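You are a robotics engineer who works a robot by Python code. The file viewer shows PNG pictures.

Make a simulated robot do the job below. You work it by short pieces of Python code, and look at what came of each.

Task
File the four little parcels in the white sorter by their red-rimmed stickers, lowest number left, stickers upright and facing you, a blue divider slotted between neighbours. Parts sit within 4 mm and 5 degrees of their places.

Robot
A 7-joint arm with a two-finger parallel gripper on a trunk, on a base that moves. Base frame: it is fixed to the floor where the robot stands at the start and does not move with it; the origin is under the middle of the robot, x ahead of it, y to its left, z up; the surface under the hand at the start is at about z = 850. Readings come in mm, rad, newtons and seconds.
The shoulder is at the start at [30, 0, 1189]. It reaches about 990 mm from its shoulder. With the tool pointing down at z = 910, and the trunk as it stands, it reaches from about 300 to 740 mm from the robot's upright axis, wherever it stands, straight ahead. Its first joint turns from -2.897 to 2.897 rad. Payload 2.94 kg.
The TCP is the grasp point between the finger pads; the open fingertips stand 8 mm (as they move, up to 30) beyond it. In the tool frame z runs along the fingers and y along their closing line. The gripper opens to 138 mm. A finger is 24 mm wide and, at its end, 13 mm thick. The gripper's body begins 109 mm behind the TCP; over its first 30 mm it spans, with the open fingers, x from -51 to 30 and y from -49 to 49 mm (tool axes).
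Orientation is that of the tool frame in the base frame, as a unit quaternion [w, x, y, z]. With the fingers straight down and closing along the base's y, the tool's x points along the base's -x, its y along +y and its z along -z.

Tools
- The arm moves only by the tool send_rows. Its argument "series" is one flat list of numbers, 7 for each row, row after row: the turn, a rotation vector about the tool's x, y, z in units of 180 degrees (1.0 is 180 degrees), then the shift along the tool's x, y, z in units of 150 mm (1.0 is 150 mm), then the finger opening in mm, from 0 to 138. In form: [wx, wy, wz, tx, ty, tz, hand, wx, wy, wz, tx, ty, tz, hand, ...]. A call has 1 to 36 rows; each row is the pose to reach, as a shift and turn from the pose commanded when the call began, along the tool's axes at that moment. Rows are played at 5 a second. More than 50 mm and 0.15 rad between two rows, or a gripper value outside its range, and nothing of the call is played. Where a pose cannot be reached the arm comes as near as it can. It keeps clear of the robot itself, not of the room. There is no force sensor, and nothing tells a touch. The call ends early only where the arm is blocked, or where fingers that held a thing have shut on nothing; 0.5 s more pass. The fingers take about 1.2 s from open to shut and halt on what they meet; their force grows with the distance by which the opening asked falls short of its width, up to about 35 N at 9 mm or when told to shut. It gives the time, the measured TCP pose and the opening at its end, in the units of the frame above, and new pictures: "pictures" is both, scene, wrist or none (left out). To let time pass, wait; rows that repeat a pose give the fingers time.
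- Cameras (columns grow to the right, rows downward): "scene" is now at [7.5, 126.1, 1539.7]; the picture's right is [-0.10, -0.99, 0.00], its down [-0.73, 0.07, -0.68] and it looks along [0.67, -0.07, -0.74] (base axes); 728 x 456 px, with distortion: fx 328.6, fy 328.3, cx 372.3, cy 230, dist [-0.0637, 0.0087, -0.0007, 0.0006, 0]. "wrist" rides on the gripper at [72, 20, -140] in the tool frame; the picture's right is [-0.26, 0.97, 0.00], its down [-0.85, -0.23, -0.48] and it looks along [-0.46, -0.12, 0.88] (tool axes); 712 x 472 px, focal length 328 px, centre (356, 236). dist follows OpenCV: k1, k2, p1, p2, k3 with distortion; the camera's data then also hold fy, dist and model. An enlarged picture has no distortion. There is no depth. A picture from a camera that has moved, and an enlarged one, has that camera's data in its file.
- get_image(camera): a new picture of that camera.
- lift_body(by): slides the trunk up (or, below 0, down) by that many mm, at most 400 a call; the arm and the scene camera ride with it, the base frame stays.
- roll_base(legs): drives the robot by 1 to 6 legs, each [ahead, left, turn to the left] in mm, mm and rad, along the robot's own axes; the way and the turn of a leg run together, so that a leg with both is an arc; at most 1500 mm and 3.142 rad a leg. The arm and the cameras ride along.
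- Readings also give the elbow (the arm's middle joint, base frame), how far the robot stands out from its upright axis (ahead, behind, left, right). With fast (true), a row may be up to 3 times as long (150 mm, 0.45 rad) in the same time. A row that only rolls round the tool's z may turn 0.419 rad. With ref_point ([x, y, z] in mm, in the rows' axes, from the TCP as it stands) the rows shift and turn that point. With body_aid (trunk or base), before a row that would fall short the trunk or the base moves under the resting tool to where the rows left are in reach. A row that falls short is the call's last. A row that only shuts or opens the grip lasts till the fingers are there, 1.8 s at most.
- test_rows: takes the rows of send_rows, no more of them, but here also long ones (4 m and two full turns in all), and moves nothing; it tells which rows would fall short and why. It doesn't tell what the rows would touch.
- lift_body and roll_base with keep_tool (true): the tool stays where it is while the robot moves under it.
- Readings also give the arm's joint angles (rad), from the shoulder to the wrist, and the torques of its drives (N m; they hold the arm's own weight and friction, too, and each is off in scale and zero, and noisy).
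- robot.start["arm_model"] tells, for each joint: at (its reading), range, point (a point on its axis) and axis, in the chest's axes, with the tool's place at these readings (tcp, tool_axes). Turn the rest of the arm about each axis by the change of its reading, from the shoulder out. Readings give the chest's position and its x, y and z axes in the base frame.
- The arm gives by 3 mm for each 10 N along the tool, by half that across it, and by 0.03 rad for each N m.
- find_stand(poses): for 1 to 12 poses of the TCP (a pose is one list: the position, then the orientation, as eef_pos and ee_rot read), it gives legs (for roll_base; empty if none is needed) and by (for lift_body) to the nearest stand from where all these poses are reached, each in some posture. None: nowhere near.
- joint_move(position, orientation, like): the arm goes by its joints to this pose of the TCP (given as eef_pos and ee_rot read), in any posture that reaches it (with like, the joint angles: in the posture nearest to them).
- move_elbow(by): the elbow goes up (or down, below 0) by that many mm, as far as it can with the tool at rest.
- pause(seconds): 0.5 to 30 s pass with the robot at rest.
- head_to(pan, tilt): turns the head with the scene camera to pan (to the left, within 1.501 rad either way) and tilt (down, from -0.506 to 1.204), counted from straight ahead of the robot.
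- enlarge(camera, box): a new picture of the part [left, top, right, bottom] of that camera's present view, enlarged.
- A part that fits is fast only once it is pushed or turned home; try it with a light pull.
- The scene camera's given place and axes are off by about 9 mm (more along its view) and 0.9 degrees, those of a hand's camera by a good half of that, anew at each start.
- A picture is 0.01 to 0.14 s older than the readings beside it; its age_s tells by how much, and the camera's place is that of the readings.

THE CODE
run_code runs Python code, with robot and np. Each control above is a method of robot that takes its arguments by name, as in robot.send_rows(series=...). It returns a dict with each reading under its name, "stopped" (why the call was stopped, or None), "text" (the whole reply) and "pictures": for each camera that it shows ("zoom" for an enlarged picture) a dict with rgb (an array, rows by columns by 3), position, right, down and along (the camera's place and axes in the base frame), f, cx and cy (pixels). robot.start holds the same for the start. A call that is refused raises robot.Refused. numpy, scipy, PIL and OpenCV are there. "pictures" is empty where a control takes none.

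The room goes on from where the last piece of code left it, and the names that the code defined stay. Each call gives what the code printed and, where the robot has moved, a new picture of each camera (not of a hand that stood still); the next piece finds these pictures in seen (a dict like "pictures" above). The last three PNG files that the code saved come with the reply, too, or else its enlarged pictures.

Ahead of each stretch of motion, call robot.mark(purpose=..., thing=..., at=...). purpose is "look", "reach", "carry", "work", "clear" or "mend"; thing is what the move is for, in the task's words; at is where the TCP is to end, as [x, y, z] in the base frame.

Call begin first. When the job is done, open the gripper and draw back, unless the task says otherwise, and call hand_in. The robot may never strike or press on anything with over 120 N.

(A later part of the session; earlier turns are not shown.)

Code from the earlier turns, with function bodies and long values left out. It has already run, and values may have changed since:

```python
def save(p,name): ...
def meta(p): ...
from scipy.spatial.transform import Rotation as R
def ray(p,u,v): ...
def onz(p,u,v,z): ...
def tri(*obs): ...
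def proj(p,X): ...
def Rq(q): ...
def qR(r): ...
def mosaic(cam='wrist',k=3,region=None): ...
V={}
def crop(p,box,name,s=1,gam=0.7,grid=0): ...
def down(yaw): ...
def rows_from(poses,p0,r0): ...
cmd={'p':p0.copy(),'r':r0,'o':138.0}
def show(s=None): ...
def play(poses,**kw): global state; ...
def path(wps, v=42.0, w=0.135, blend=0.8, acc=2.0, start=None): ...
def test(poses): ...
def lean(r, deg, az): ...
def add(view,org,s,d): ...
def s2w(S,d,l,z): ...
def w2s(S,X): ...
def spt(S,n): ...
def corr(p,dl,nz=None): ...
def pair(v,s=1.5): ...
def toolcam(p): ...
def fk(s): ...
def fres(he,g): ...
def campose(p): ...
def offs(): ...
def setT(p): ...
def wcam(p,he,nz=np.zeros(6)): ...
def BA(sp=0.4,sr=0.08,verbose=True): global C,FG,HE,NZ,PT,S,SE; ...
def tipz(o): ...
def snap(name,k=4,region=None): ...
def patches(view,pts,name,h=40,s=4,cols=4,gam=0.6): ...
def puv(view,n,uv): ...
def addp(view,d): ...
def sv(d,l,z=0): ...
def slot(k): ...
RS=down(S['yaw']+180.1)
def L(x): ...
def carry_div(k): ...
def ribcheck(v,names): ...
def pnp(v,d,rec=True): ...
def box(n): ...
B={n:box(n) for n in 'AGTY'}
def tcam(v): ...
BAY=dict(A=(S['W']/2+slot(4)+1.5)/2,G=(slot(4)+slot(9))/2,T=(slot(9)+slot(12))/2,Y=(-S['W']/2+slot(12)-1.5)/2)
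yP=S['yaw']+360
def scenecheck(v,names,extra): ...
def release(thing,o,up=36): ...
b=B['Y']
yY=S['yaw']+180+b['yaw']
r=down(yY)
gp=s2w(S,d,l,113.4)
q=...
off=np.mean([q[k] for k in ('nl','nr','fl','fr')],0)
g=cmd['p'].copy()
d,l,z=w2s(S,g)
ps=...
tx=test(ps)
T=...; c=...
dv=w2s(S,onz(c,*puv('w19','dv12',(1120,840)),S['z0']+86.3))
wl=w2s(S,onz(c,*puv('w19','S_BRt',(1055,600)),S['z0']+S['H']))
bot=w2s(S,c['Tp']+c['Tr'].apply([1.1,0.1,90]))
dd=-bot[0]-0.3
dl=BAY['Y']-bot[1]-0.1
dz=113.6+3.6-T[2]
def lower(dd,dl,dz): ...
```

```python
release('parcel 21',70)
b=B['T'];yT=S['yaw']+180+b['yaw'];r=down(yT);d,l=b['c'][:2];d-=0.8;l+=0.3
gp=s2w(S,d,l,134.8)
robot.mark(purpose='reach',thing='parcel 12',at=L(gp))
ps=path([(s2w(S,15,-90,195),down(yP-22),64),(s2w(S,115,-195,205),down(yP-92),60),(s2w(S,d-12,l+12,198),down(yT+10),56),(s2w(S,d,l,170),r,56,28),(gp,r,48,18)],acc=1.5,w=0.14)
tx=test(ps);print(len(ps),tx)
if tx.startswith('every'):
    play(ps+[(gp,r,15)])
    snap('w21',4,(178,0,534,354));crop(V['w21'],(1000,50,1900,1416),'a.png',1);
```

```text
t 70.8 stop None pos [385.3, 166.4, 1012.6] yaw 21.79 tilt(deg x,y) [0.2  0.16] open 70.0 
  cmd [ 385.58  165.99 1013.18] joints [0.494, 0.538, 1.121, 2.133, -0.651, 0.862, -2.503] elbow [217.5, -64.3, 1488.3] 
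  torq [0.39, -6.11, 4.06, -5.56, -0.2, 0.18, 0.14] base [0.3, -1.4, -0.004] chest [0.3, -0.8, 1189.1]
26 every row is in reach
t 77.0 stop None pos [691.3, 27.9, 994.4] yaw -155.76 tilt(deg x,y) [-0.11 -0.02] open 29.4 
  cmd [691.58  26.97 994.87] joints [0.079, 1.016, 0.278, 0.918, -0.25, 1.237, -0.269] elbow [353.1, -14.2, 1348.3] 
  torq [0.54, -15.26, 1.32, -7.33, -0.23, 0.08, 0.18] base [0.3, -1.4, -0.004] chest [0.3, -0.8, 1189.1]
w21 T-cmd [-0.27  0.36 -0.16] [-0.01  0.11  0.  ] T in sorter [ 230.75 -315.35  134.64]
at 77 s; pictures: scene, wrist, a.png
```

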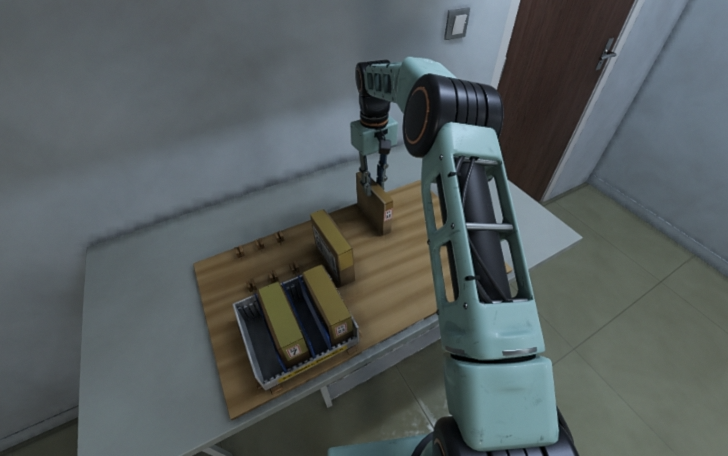

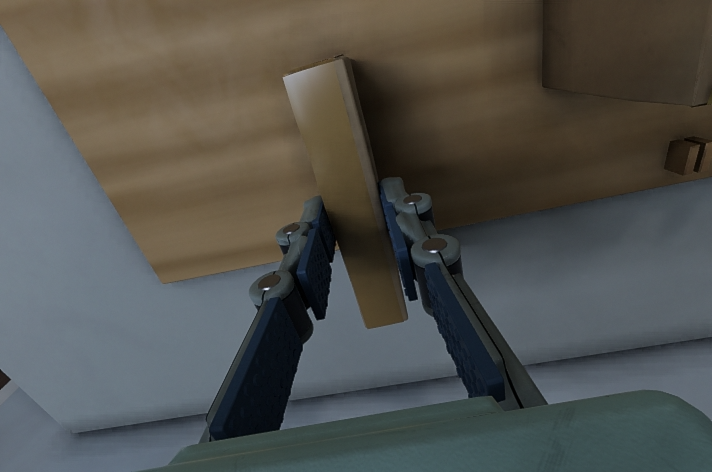

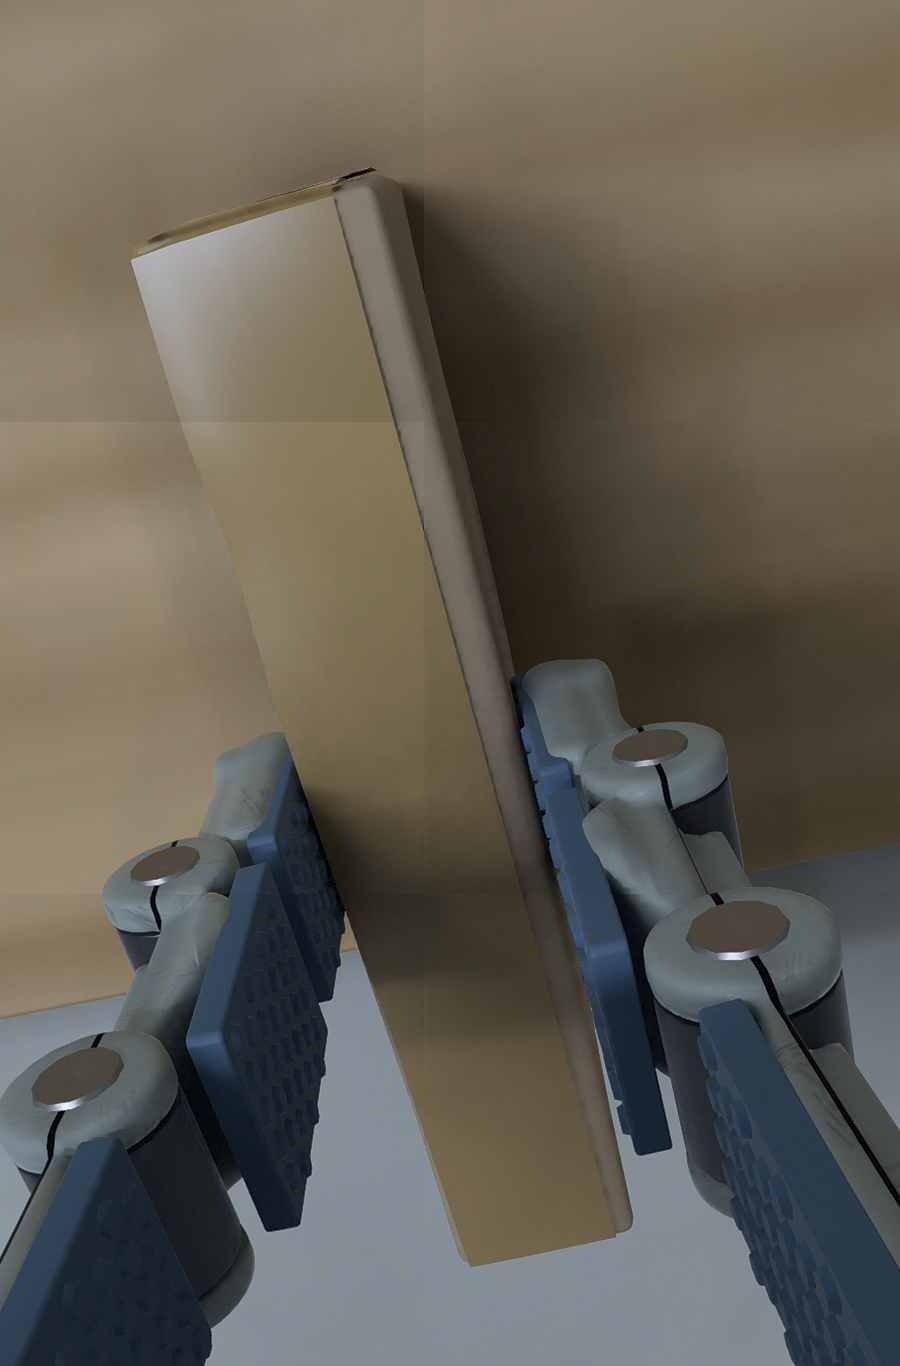

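```python
q={n:onz(tcam('w21'),uv[0]+1000.5,uv[1]+50.5,134.6-121) for n,uv in dict(nl=(385,176),nr=(131,251),fl=(632,1229),fr=(463,1266)).items()};print(q)
off=np.mean([q[k] for k in ('nl','nr','fl','fr')],0);print(off)
g=cmd['p'].copy();d,l,z=w2s(S,g)
robot.mark(purpose='carry',thing='parcel 12 into the third bay from the left',at=L(s2w(S,off[0],BAY['T'],139)))
ps=path([(g+[0,0,25],None,None,16),(s2w(S,d-60,l+10,235),None,None,36),(s2w(S,80,-250,282),down(yT-1),None,38),(s2w(S,15,-110,284),RS,None,38),(s2w(S,off[0],BAY['T'],276),RS,None,30),(s2w(S,off[0]-0.4,BAY['T']+0.3,231),RS,None,16)],w=0.14)
tx=test(ps);print(len(ps),tx)
if tx.startswith('every'):
    play(ps)
    snap('w22',4,(100,0,634,354));crop(V['w22'],(400,0,2536,1416),'c.png',0.5)
    V['s22']=mosaic('scene',6,(225,200,400,400))
    pts={n:spt(S,n) for n in 'S_ft0 S_ft1 S_ft3 S_ft7 S_ft9 S_ft10 S_ft11 S_ft13 S_bt0 S_FRt S_BLt'.split()}
    pts['dv9']=s2w(S,-79,slot(9),86)
    patches('w22',pts,'a.png')
    c=C['w22']
    ex={n:c['Tp']+c['Tr'].apply(x) for n,x in dict(tl=q['nl'],tr=q['nr'],bl=[73.8,13.3,134.2],br=[73.3,-13.3,134.2]).items()}
    scenecheck('s22','S_ft1 S_ft7 S_ft10 S_ft15 S_bt1 S_BLt S_FRt S_FLt',ex)
```

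```text
{'nl': array([73.21, 14.55, 13.6 ]), 'nr': array([ 73.39, -13.06,  13.6 ]), 'fl': array([-74.11,  12.91,  13.6 ]), 'fr': array([-74.77, -14.18,  13.6 ])}
[-0.57  0.05 13.6 ]
20 every row is in reach
t 81.4 stop None pos [368.0, 211.4, 1089.7] yaw -157.85 tilt(deg x,y) [ 0.02 -0.11] open 29.4 
  cmd [ 367.62  211.9  1091.07] joints [-0.089, 0.19, 0.522, 2.023, -0.119, 0.956, 0.284] elbow [124.0, 27.5, 1537.2] 
  torq [0.34, -7.11, 0.68, -7.1, -0.18, 0.07, 0.18] base [0.3, -1.4, -0.004] chest [0.3, -0.8, 1189.2]
w22 T-cmd [ 0.59 -0.45 -0.09] [-0.09 -0.06  0.23] T in sorter [ -0.59 -24.18 230.91]
at 81 s; pictures: scene, wrist, c.png, a.png, b.png
```

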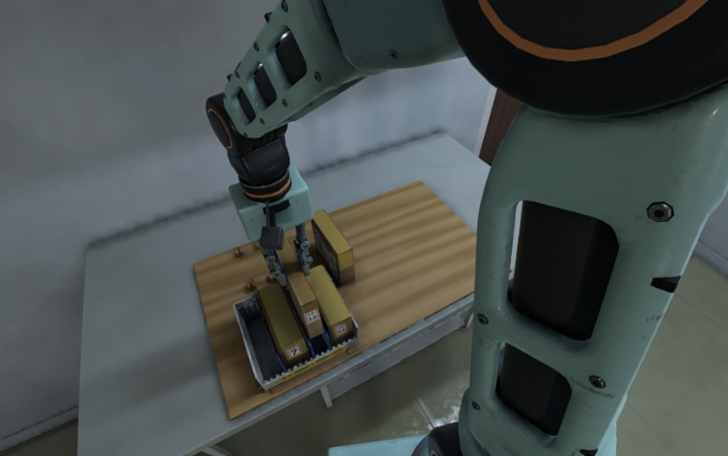

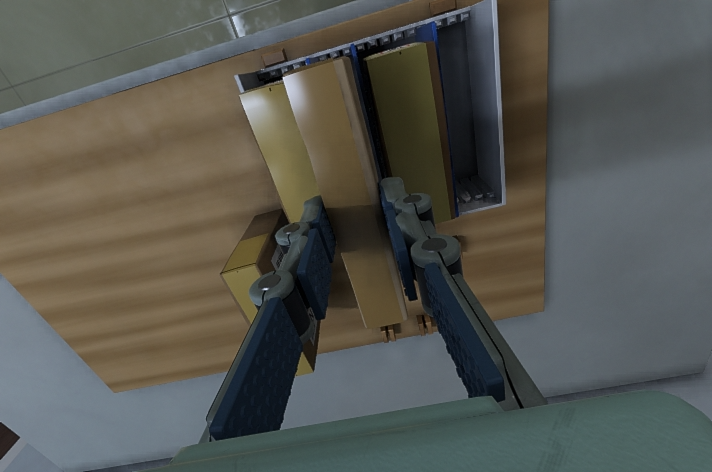

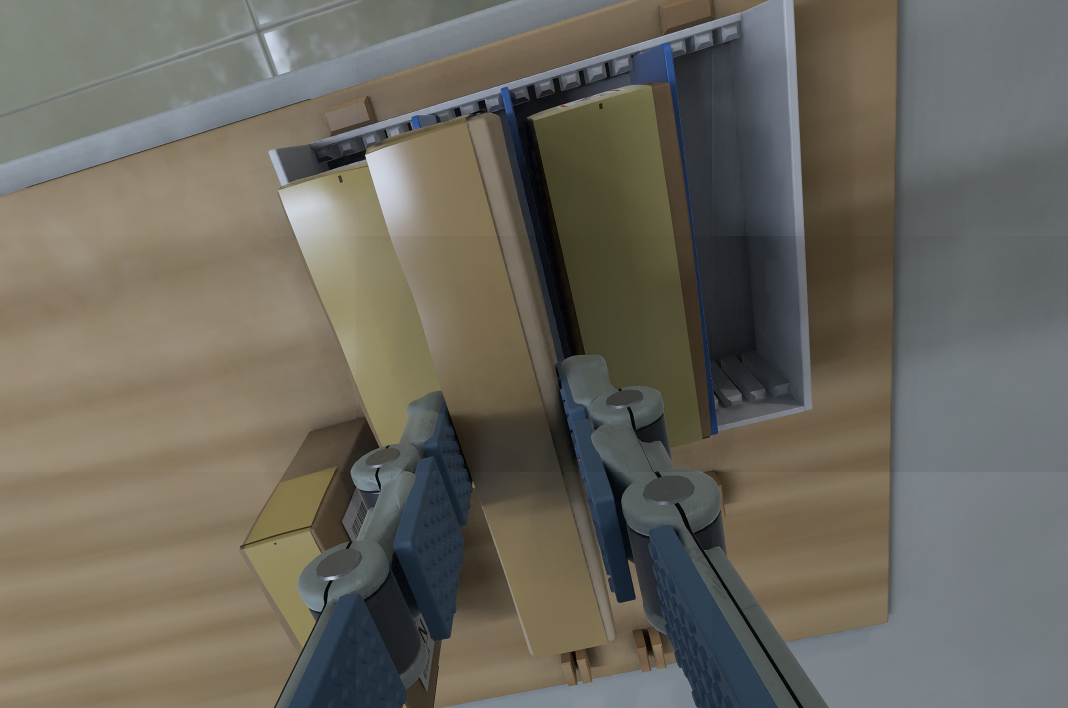

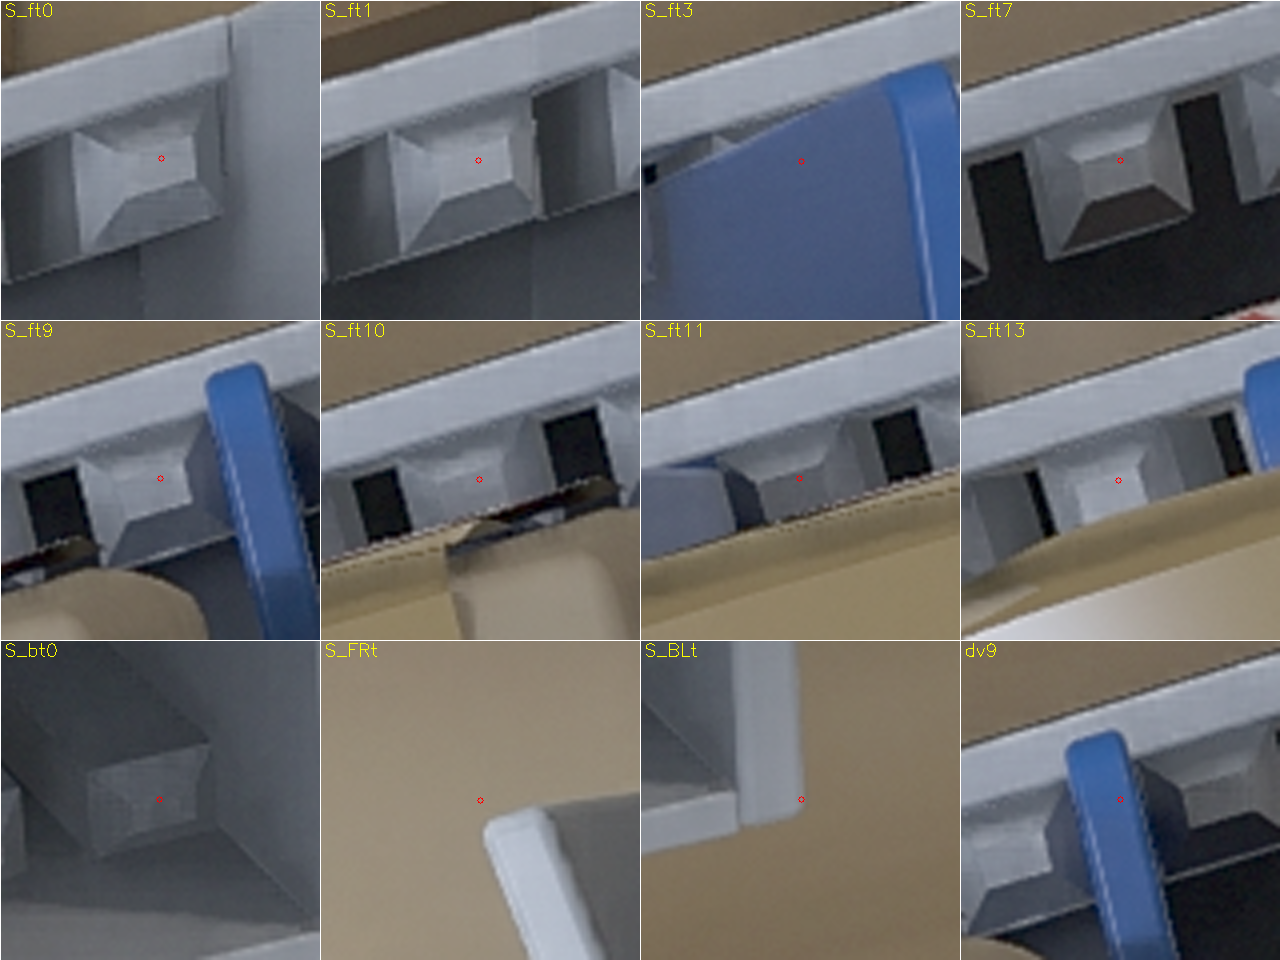

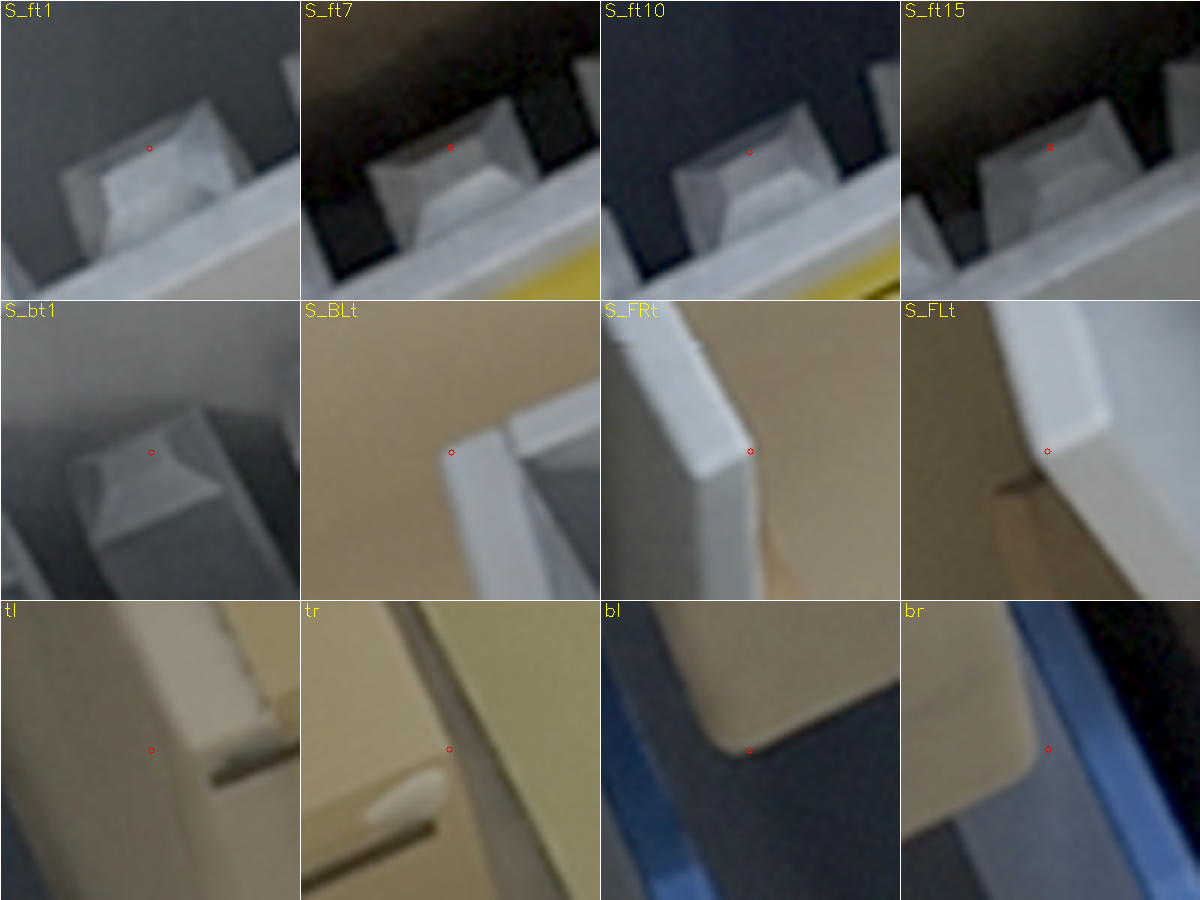

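```python
c,T=pnp('w22',dict(S_ft0=(160,170),S_ft1=(477,172),S_ft7=(1117,175),S_ft9=(156,496),S_ft13=(1110,497),S_bt0=(165,812)),rec=False)
print(w2s(S,onz(c,*puv('w22','dv9',(1133,900)),S['z0']+86.3)),w2s(S,onz(c,*puv('w22','S_ft13',(1254,450)),S['z0']+86.3)))
bot=w2s(S,c['Tp']+c['Tr'].apply([-0.55,0.2,100]));print(bot)
dd=-bot[0]-0.2;dl=BAY['T']-bot[1]+0.1;dz=134.6+3.6-T[2];print(dd,dl,dz)
g=cmd['p'].copy();r=R.from_euler('z',-0.2,degrees=True)*cmd['r']
play(path([(g+sv(dd,dl,-6),r,None,8),(g+sv(dd,dl,-45),None,None,10),(g+sv(dd,dl,dz+12),None,None,12),(g+sv(dd,dl,dz),None,None,8)],acc=1))
snap('w23',3,(118,0,592,314));crop(V['w23'],(354,0,1776,942),'a.png',0.7)
V['s23']=mosaic('scene',6,(215,250,380,400));crop(V['s23'],(1290,1500,2280,2400),'b.png',1);
```

```text
nz [-0.65 -0.01 -0.94  0.    0.03 -0.08] rms 0.49168530915506486 TCP [ -1.2  -23.95 229.97] rot [-0.1   0.01  0.22] cmd [ -0.97 -23.55 231.  ]
[-75.48  -6.06  86.3 ] [-78.56 -43.32  86.3 ]
[ -0.66 -23.92 129.97]
0.4628090372274382 0.16565337643869285 -91.7653967565048
t 83.9 stop None pos [368.2, 213.6, 1000.3] yaw -158.44 tilt(deg x,y) [ 0.02 -0.11] open 29.4 
  cmd [367.98 212.23 999.3 ] joints [-0.124, 0.37, 0.504, 2.112, -0.269, 0.721, 0.426] elbow [186.3, 34.7, 1513.2] 
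  torq [1.23, -7.42, 0.95, -5.19, -0.15, 0.24, 0.16] base [0.3, -1.4, -0.004] chest [0.4, -0.7, 1189.0]
w23 T-cmd [0.85 1.18 0.94] [-0.08  0.01 -0.11] T in sorter [  0.72 -22.61 140.17]
at 84 s; pictures: scene, wrist, a.png, b.png
```

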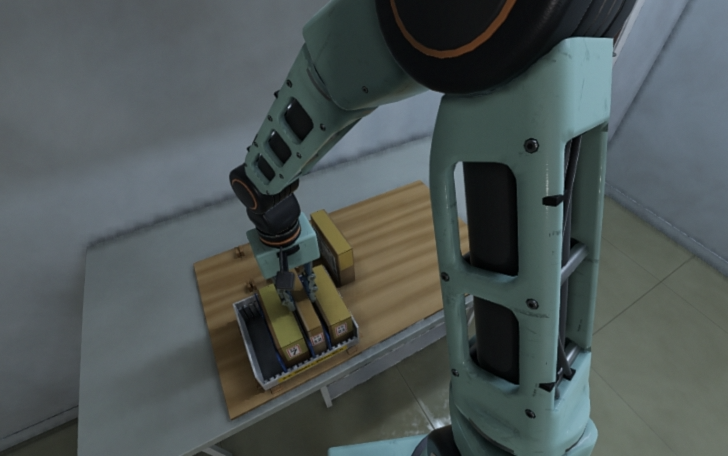

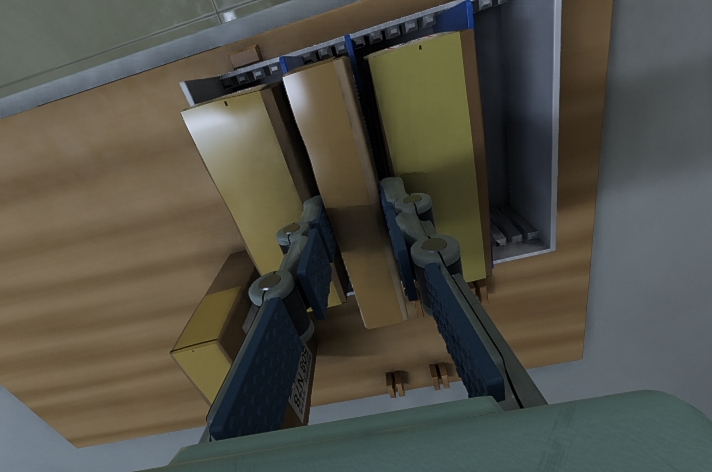

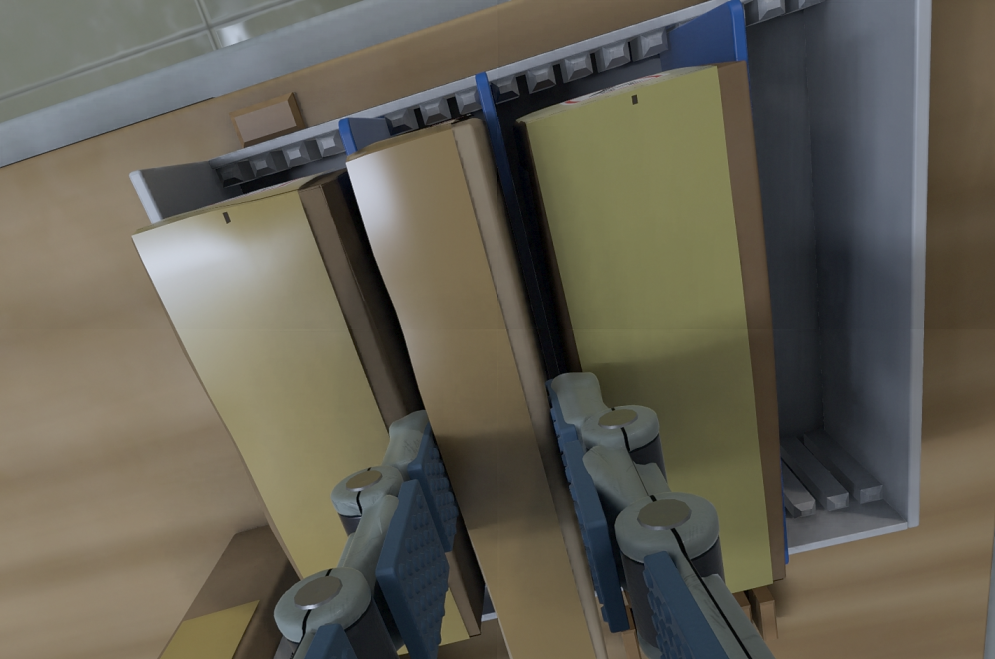

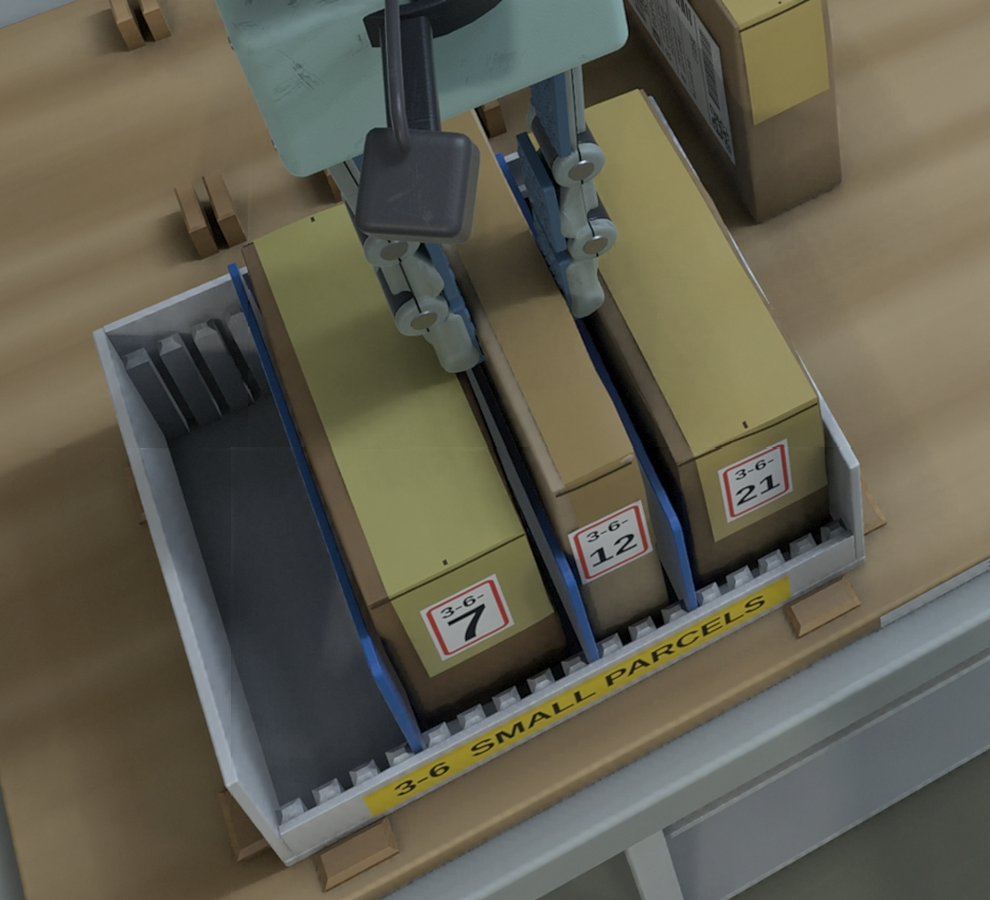

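```python
release('parcel 12',46)
b=B['A'];yA=S['yaw']+180+b['yaw'];r=down(yA);d,l=b['c'][:2];d-=0.6;l+=0.2
gp=s2w(S,d,l,136.8)
robot.mark(purpose='reach',thing='parcel 4',at=L(gp))
ps=path([(s2w(S,15,-38,192),down(yA-2),54),(s2w(S,d-14,l+13,194),r,66),(s2w(S,d,l,174),r,66,26),(gp,r,60,18)],acc=1.5)
tx=test(ps);print(len(ps),tx)
if tx.startswith('every'):
    play(ps+[(gp,r,27)])
    snap('w24',4,(178,0,534,354));crop(V['w24'],(1000,50,1900,1416),'a.png',1);
```

```text
t 85.7 stop None pos [368.9, 211.7, 1034.8] yaw -158.44 tilt(deg x,y) [0. 0.] open 46.0 
  cmd [ 367.98  212.23 1035.3 ] joints [-0.091, 0.295, 0.532, 2.082, -0.206, 0.813, 0.368] elbow [162.8, 31.9, 1524.3] 
  torq [0.7, -6.78, 0.88, -6.41, -0.2, 0.18, 0.15] base [0.3, -1.4, -0.004] chest [0.3, -0.8, 1188.9]
9 every row is in reach
t 88.6 stop None pos [539.2, 146.5, 996.7] yaw -156.10 tilt(deg x,y) [ 0.14 -0.09] open 41.1 
  cmd [538.68 146.89 996.87] joints [0.007, 0.653, 0.401, 1.635, -0.307, 0.916, 0.093] elbow [275.0, 11.9, 1457.0] 
  torq [0.76, -11.44, 1.95, -6.45, -0.22, 0.05, 0.17] base [0.3, -1.4, -0.004] chest [0.3, -0.8, 1188.9]
w24 T-cmd [ 0.67 -0.51 -0.6 ] [-0.12 -0.09 -0.23] T in sorter [ 134.03 -148.29  136.2 ]
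at 89 s; pictures: scene, wrist, a.png
```

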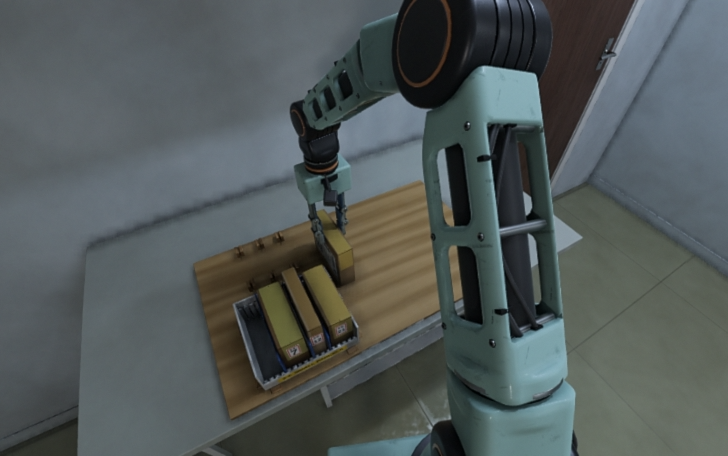

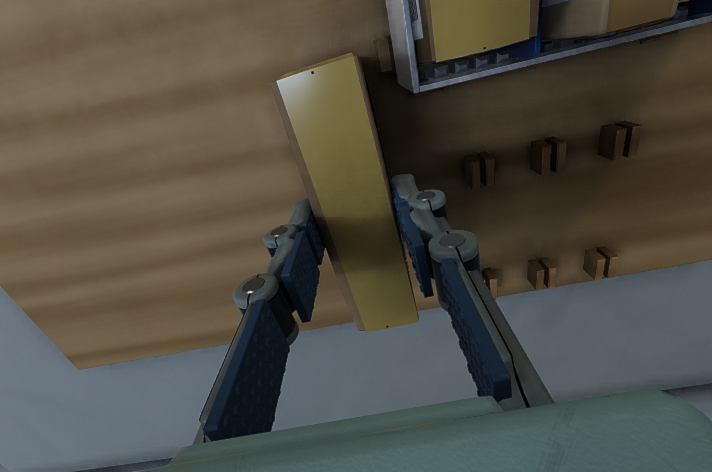

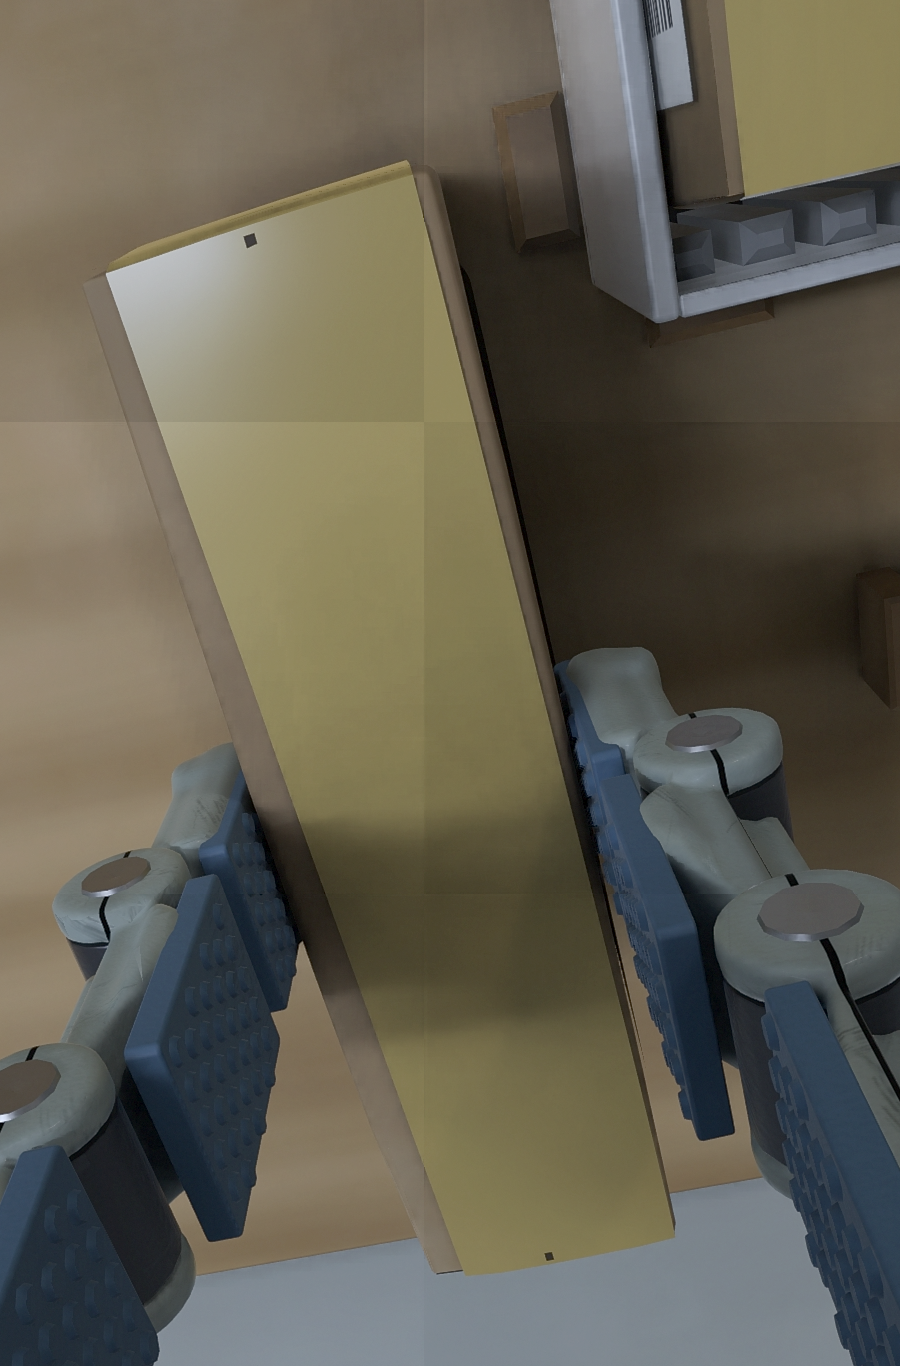

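```python
q={n:onz(tcam('w24'),uv[0]+1000.5,uv[1]+50.5,136.4-126.2) for n,uv in dict(nl=(430,166),nr=(84,283),fl=(676,1238),fr=(434,1273)).items()};print(q)
off=np.mean([q[k] for k in ('nl','nr','fl','fr')],0);print(off)
g=cmd['p'].copy();d,l,z=w2s(S,g)
robot.mark(purpose='carry',thing='parcel 4 into the left bay, turned sticker forward',at=L(s2w(S,-off[0],BAY['A'],141)))
ps=path([(g+[0,0,30],None,None,16),(s2w(S,d,l-2,272),down(yA+32),None,32),(s2w(S,100,-90,288),down(yA+70),None),(s2w(S,35,15,288),down(yA+130),None),(s2w(S,-off[0],BAY['A'],282),down(yP),None),(s2w(S,-off[0],BAY['A']-0.1,233),down(yP),None,18)],w=0.14)
tx=test(ps);print(len(ps),tx)
if tx.startswith('every'):
    play(ps)
    snap('w25',4,(178,0,712,354));crop(V['w25'],(712,0,2848,1416),'c.png',0.5)
    V['s25']=mosaic('scene',6,(205,200,380,400))
    pts={n:spt(S,n) for n in 'S_bt0 S_bt1 S_bt2 S_bt3 S_bt5 S_bt7 S_bt10 S_BLt S_FRt'.split()}
    pts['dv4']=s2w(S,79,slot(4),86)
    patches('w25',pts,'a.png')
    c=C['w25']
    ex={n:c['Tp']+c['Tr'].apply(x) for n,x in dict(tl=q['fr'],tr=q['fl'],bl=[-72.5,-18.7,136],br=[-72.5,18.7,136]).items()}
    scenecheck('s25','S_ft1 S_ft2 S_FRt S_FLt',ex)
```

```text
{'nl': array([72.88, 19.19, 10.2 ]), 'nr': array([ 71.81, -18.15,  10.2 ]), 'fl': array([-74.39,  19.14,  10.2 ]), 'fr': array([-71.76, -18.15,  10.2 ])}
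[-0.36  0.51 10.2 ]
29 every row is in reach
t 94.8 stop None pos [332.1, 307.6, 1093.3] yaw 21.68 tilt(deg x,y) [0. 0.] open 41.1 
  cmd [ 331.05  306.66 1093.07] joints [0.164, 0.513, 1.22, 1.913, -0.541, 1.105, -2.244] elbow [219.5, 3.6, 1499.0] 
  torq [0.69, -6.71, 4.75, -6.66, -0.22, 0.06, 0.2] base [0.3, -1.4, -0.004] chest [0.4, -0.7, 1189.1]
w25 T-cmd [0.74 0.32 0.2 ] [-0.04  0.06 -0.22] T in sorter [  1.17  78.02 233.2 ]
at 95 s; pictures: scene, wrist, c.png, a.png, b.png
```

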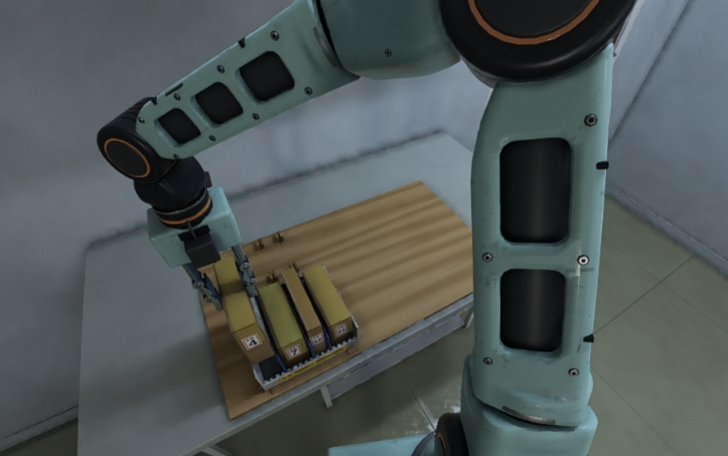

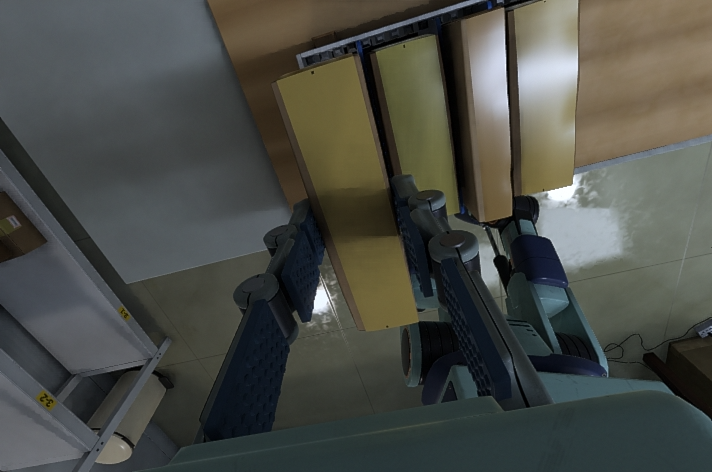

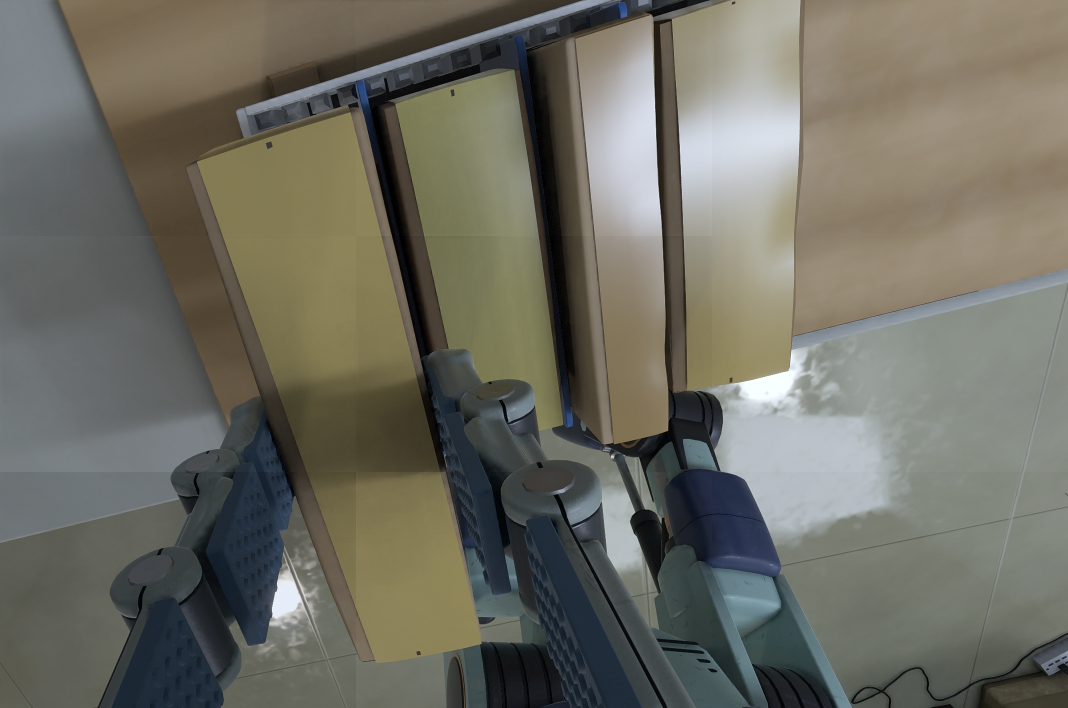

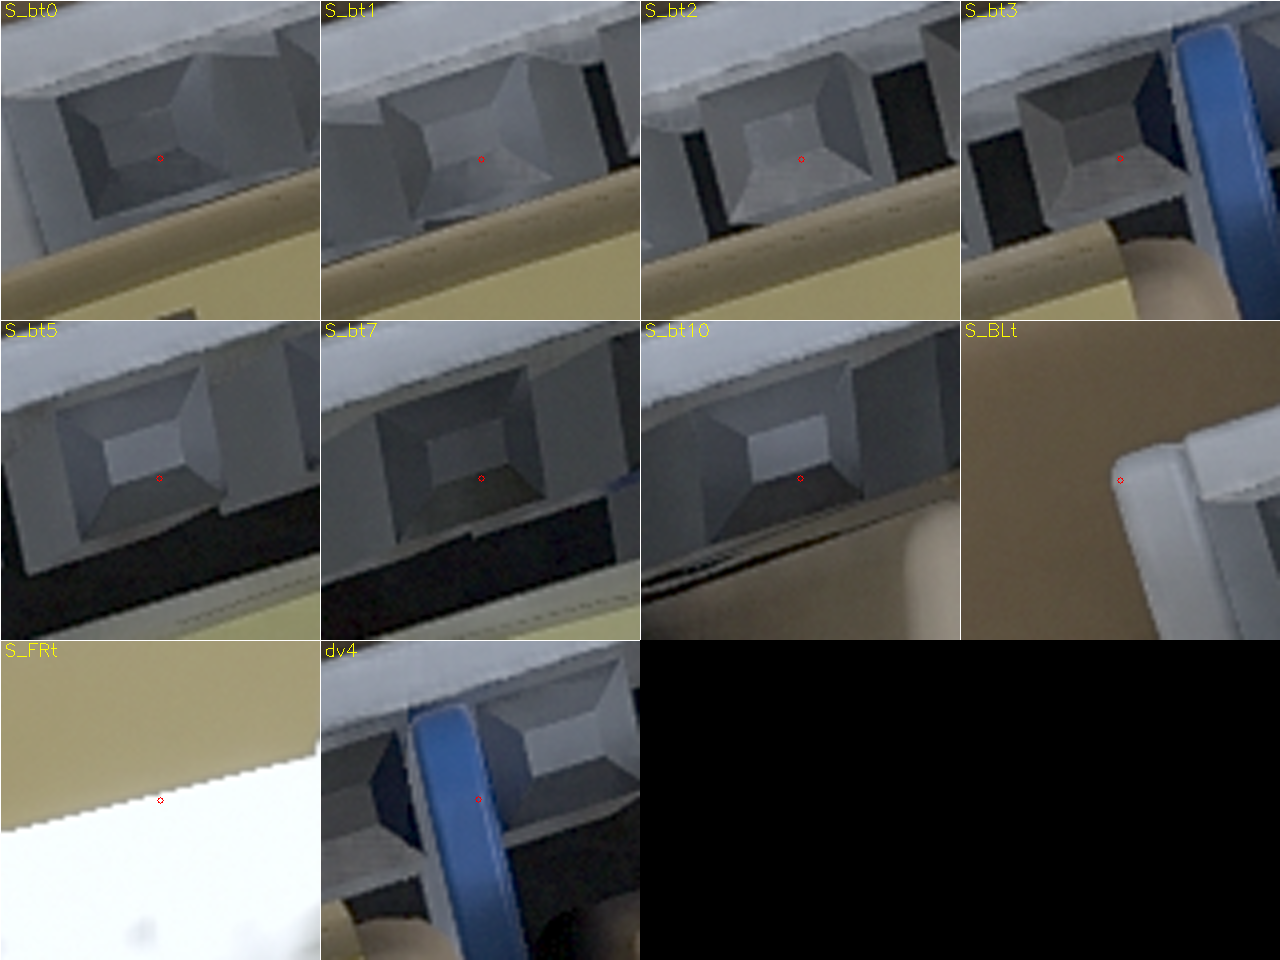

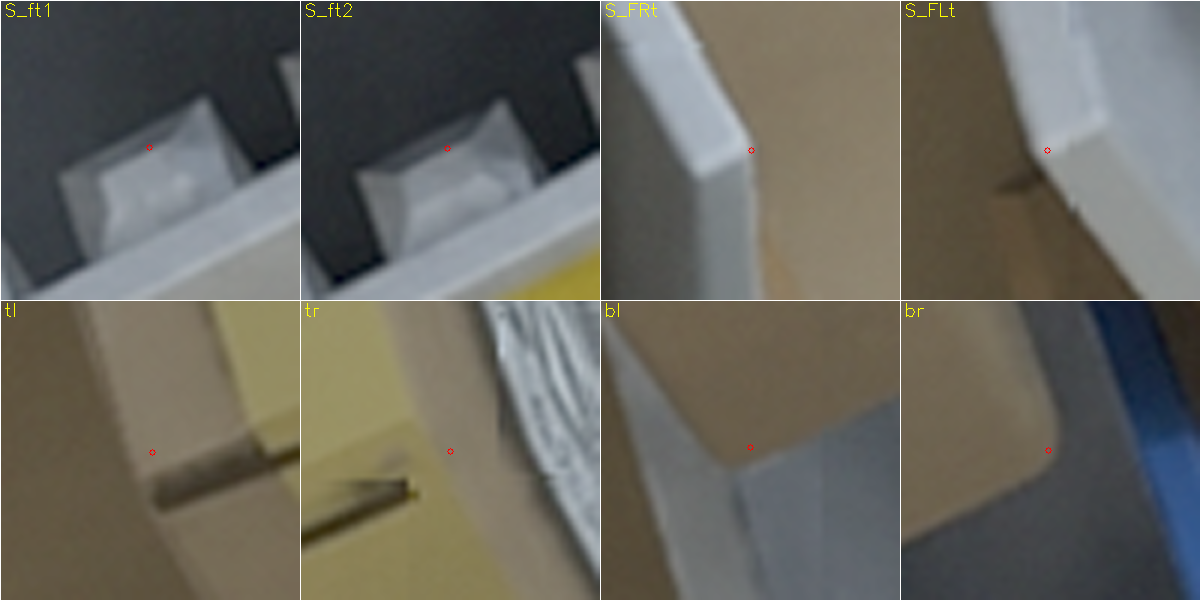

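```python
c,T=pnp('w25',dict(S_bt0=(138,135),S_bt1=(462,135),S_bt2=(784,133),S_bt3=(1103,132),S_bt5=(144,452),S_bt7=(466,450),S_bt10=(788,448),S_BLt=(1109,465)),rec=False)
dv=w2s(S,onz(c,*puv('w25','dv4',(480,900)),S['z0']+86.3));wl=w2s(S,onz(c,*puv('w25','S_BLt',(1226,600)),S['z0']+S['H']));print(dv,wl)
bot=w2s(S,c['Tp']+c['Tr'].apply([-0.2,0.2,100]));print(bot)
dd=-bot[0]-0.2;dl=BAY['A']-bot[1];dz=136.4+3.6-T[2];print(dd,dl,dz)
g=cmd['p'].copy();r=R.from_euler('z',0.15,degrees=True)*cmd['r']
play(path([(g+sv(dd,dl,-6),r,None,8),(g+sv(dd,dl,-45),None,None,10),(g+sv(dd,dl,dz+12),None,None,14),(g+sv(dd,dl,dz),None,None,8)],acc=1))
snap('w26',3,(200,0,674,314));crop(V['w26'],(600,0,2022,942),'a.png',0.7)
V['s26']=mosaic('scene',6,(205,250,380,400));crop(V['s26'],(1230,1500,2280,2400),'b.png',1);
```

```text
nz [-0.79 -0.67 -0.04 -0.04  0.07 -0.1 ] rms 0.7929896386582371 TCP [  0.19  77.7  233.16] rot [  0.23   0.06 179.69] cmd [  0.36  78.   233.  ]
[73.71 54.15 86.3 ] [ 78.18 100.4   74.87]
[ -0.27  77.44 133.16]
0.06876294266743505 0.6670051009844826 -93.15785922882651
t 97.3 stop None pos [332.9, 307.1, 1001.5] yaw 22.01 tilt(deg x,y) [-0.11 -0.02] open 41.1 
  cmd [330.87 307.3  999.91] joints [0.031, 0.642, 1.045, 2.007, -0.712, 0.915, -2.128] elbow [259.5, 22.7, 1467.2] 
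  torq [0.66, -7.0, 4.44, -5.07, -0.3, 0.0, 0.15] base [0.3, -1.4, -0.004] chest [0.1, -1.0, 1189.1]
w26 T-cmd [ 1.38 -0.97  1.62] [-0.02  0.08  0.07] T in sorter [  1.36  77.25 141.46]
at 97 s; pictures: scene, wrist, a.png, b.png
```

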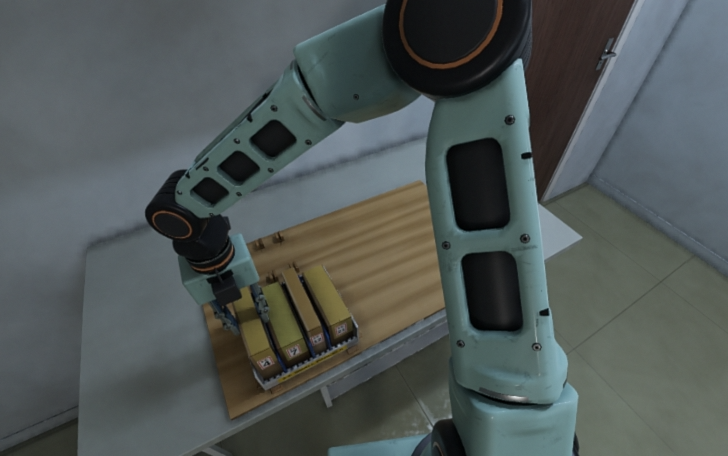

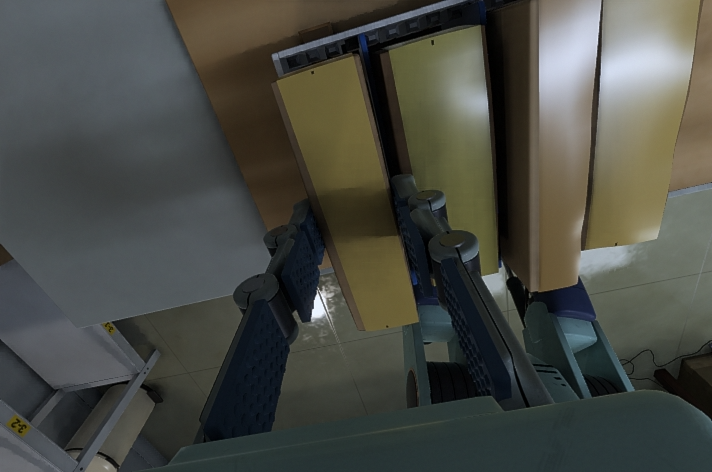

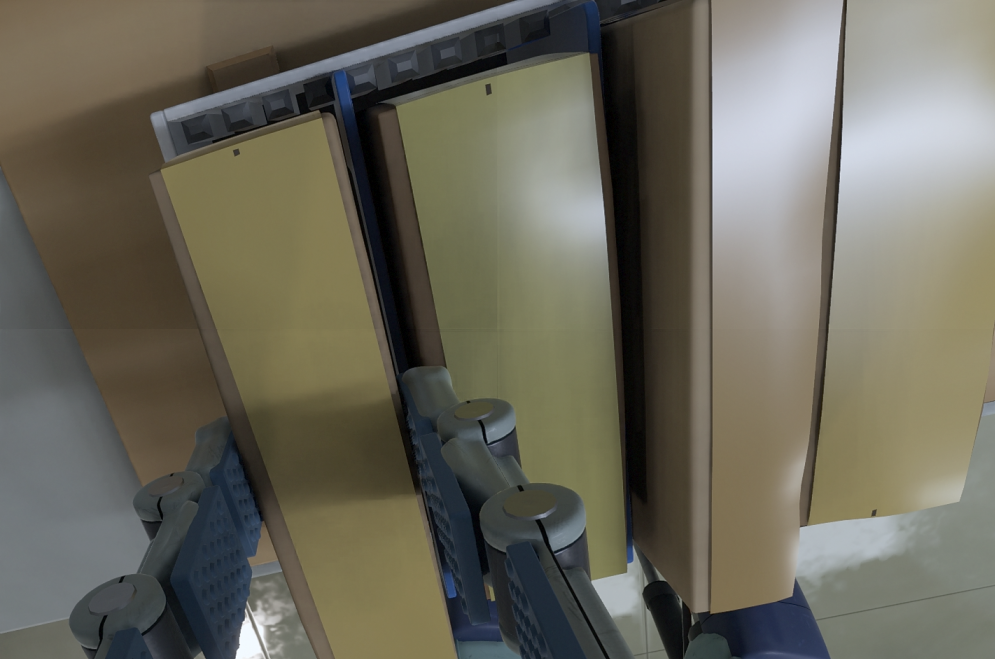

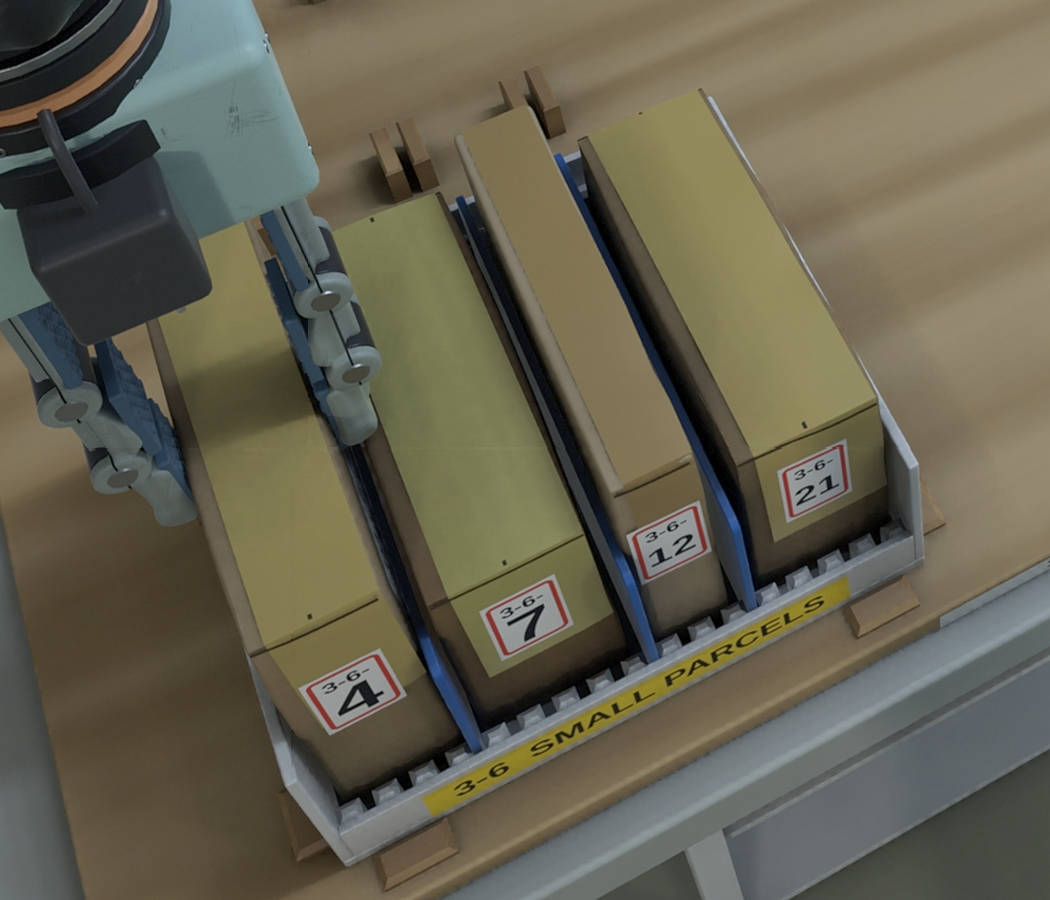

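```python
g=cmd['p'].copy();end=g+sv(25,15,150)
robot.mark(purpose='clear',thing='parcel 4 and the filled sorter',at=L(end))
play([(g+[0,0,1],cmd['r'],58)]*2+path([(g+[0,0,45],None,62,22),(end,None,110,36)],acc=1.5,start=(g+[0,0,1],cmd['r'],58)))
snap('w27',4,(178,0,712,354));crop(V['w27'],(1000,0,2500,1200),'a.png',0.8)
V['s27']=mosaic('scene',6,(205,250,380,400));crop(V['s27'],(1230,1500,2280,2400),'b.png',1);
```

```text
t 99.5 stop None pos [347.8, 330.4, 1151.0] yaw 22.01 tilt(deg x,y) [0.22 0.04] open 109.4 
  cmd [ 348.49  330.53 1149.91] joints [0.108, 0.508, 1.225, 1.726, -0.504, 1.265, -2.293] elbow [216.5, 9.9, 1498.6] 
  torq [0.14, -6.52, 4.1, -6.91, -0.29, 0.12, 0.22] base [0.3, -1.4, -0.004] chest [0.3, -0.7, 1189.1]
w27 T-cmd [-0.33 -0.38  0.5 ] [ 0.08 -0.26  0.1 ] T in sorter [ 24.99  93.44 290.34]
at 99 s; pictures: scene, wrist, a.png, b.png
```

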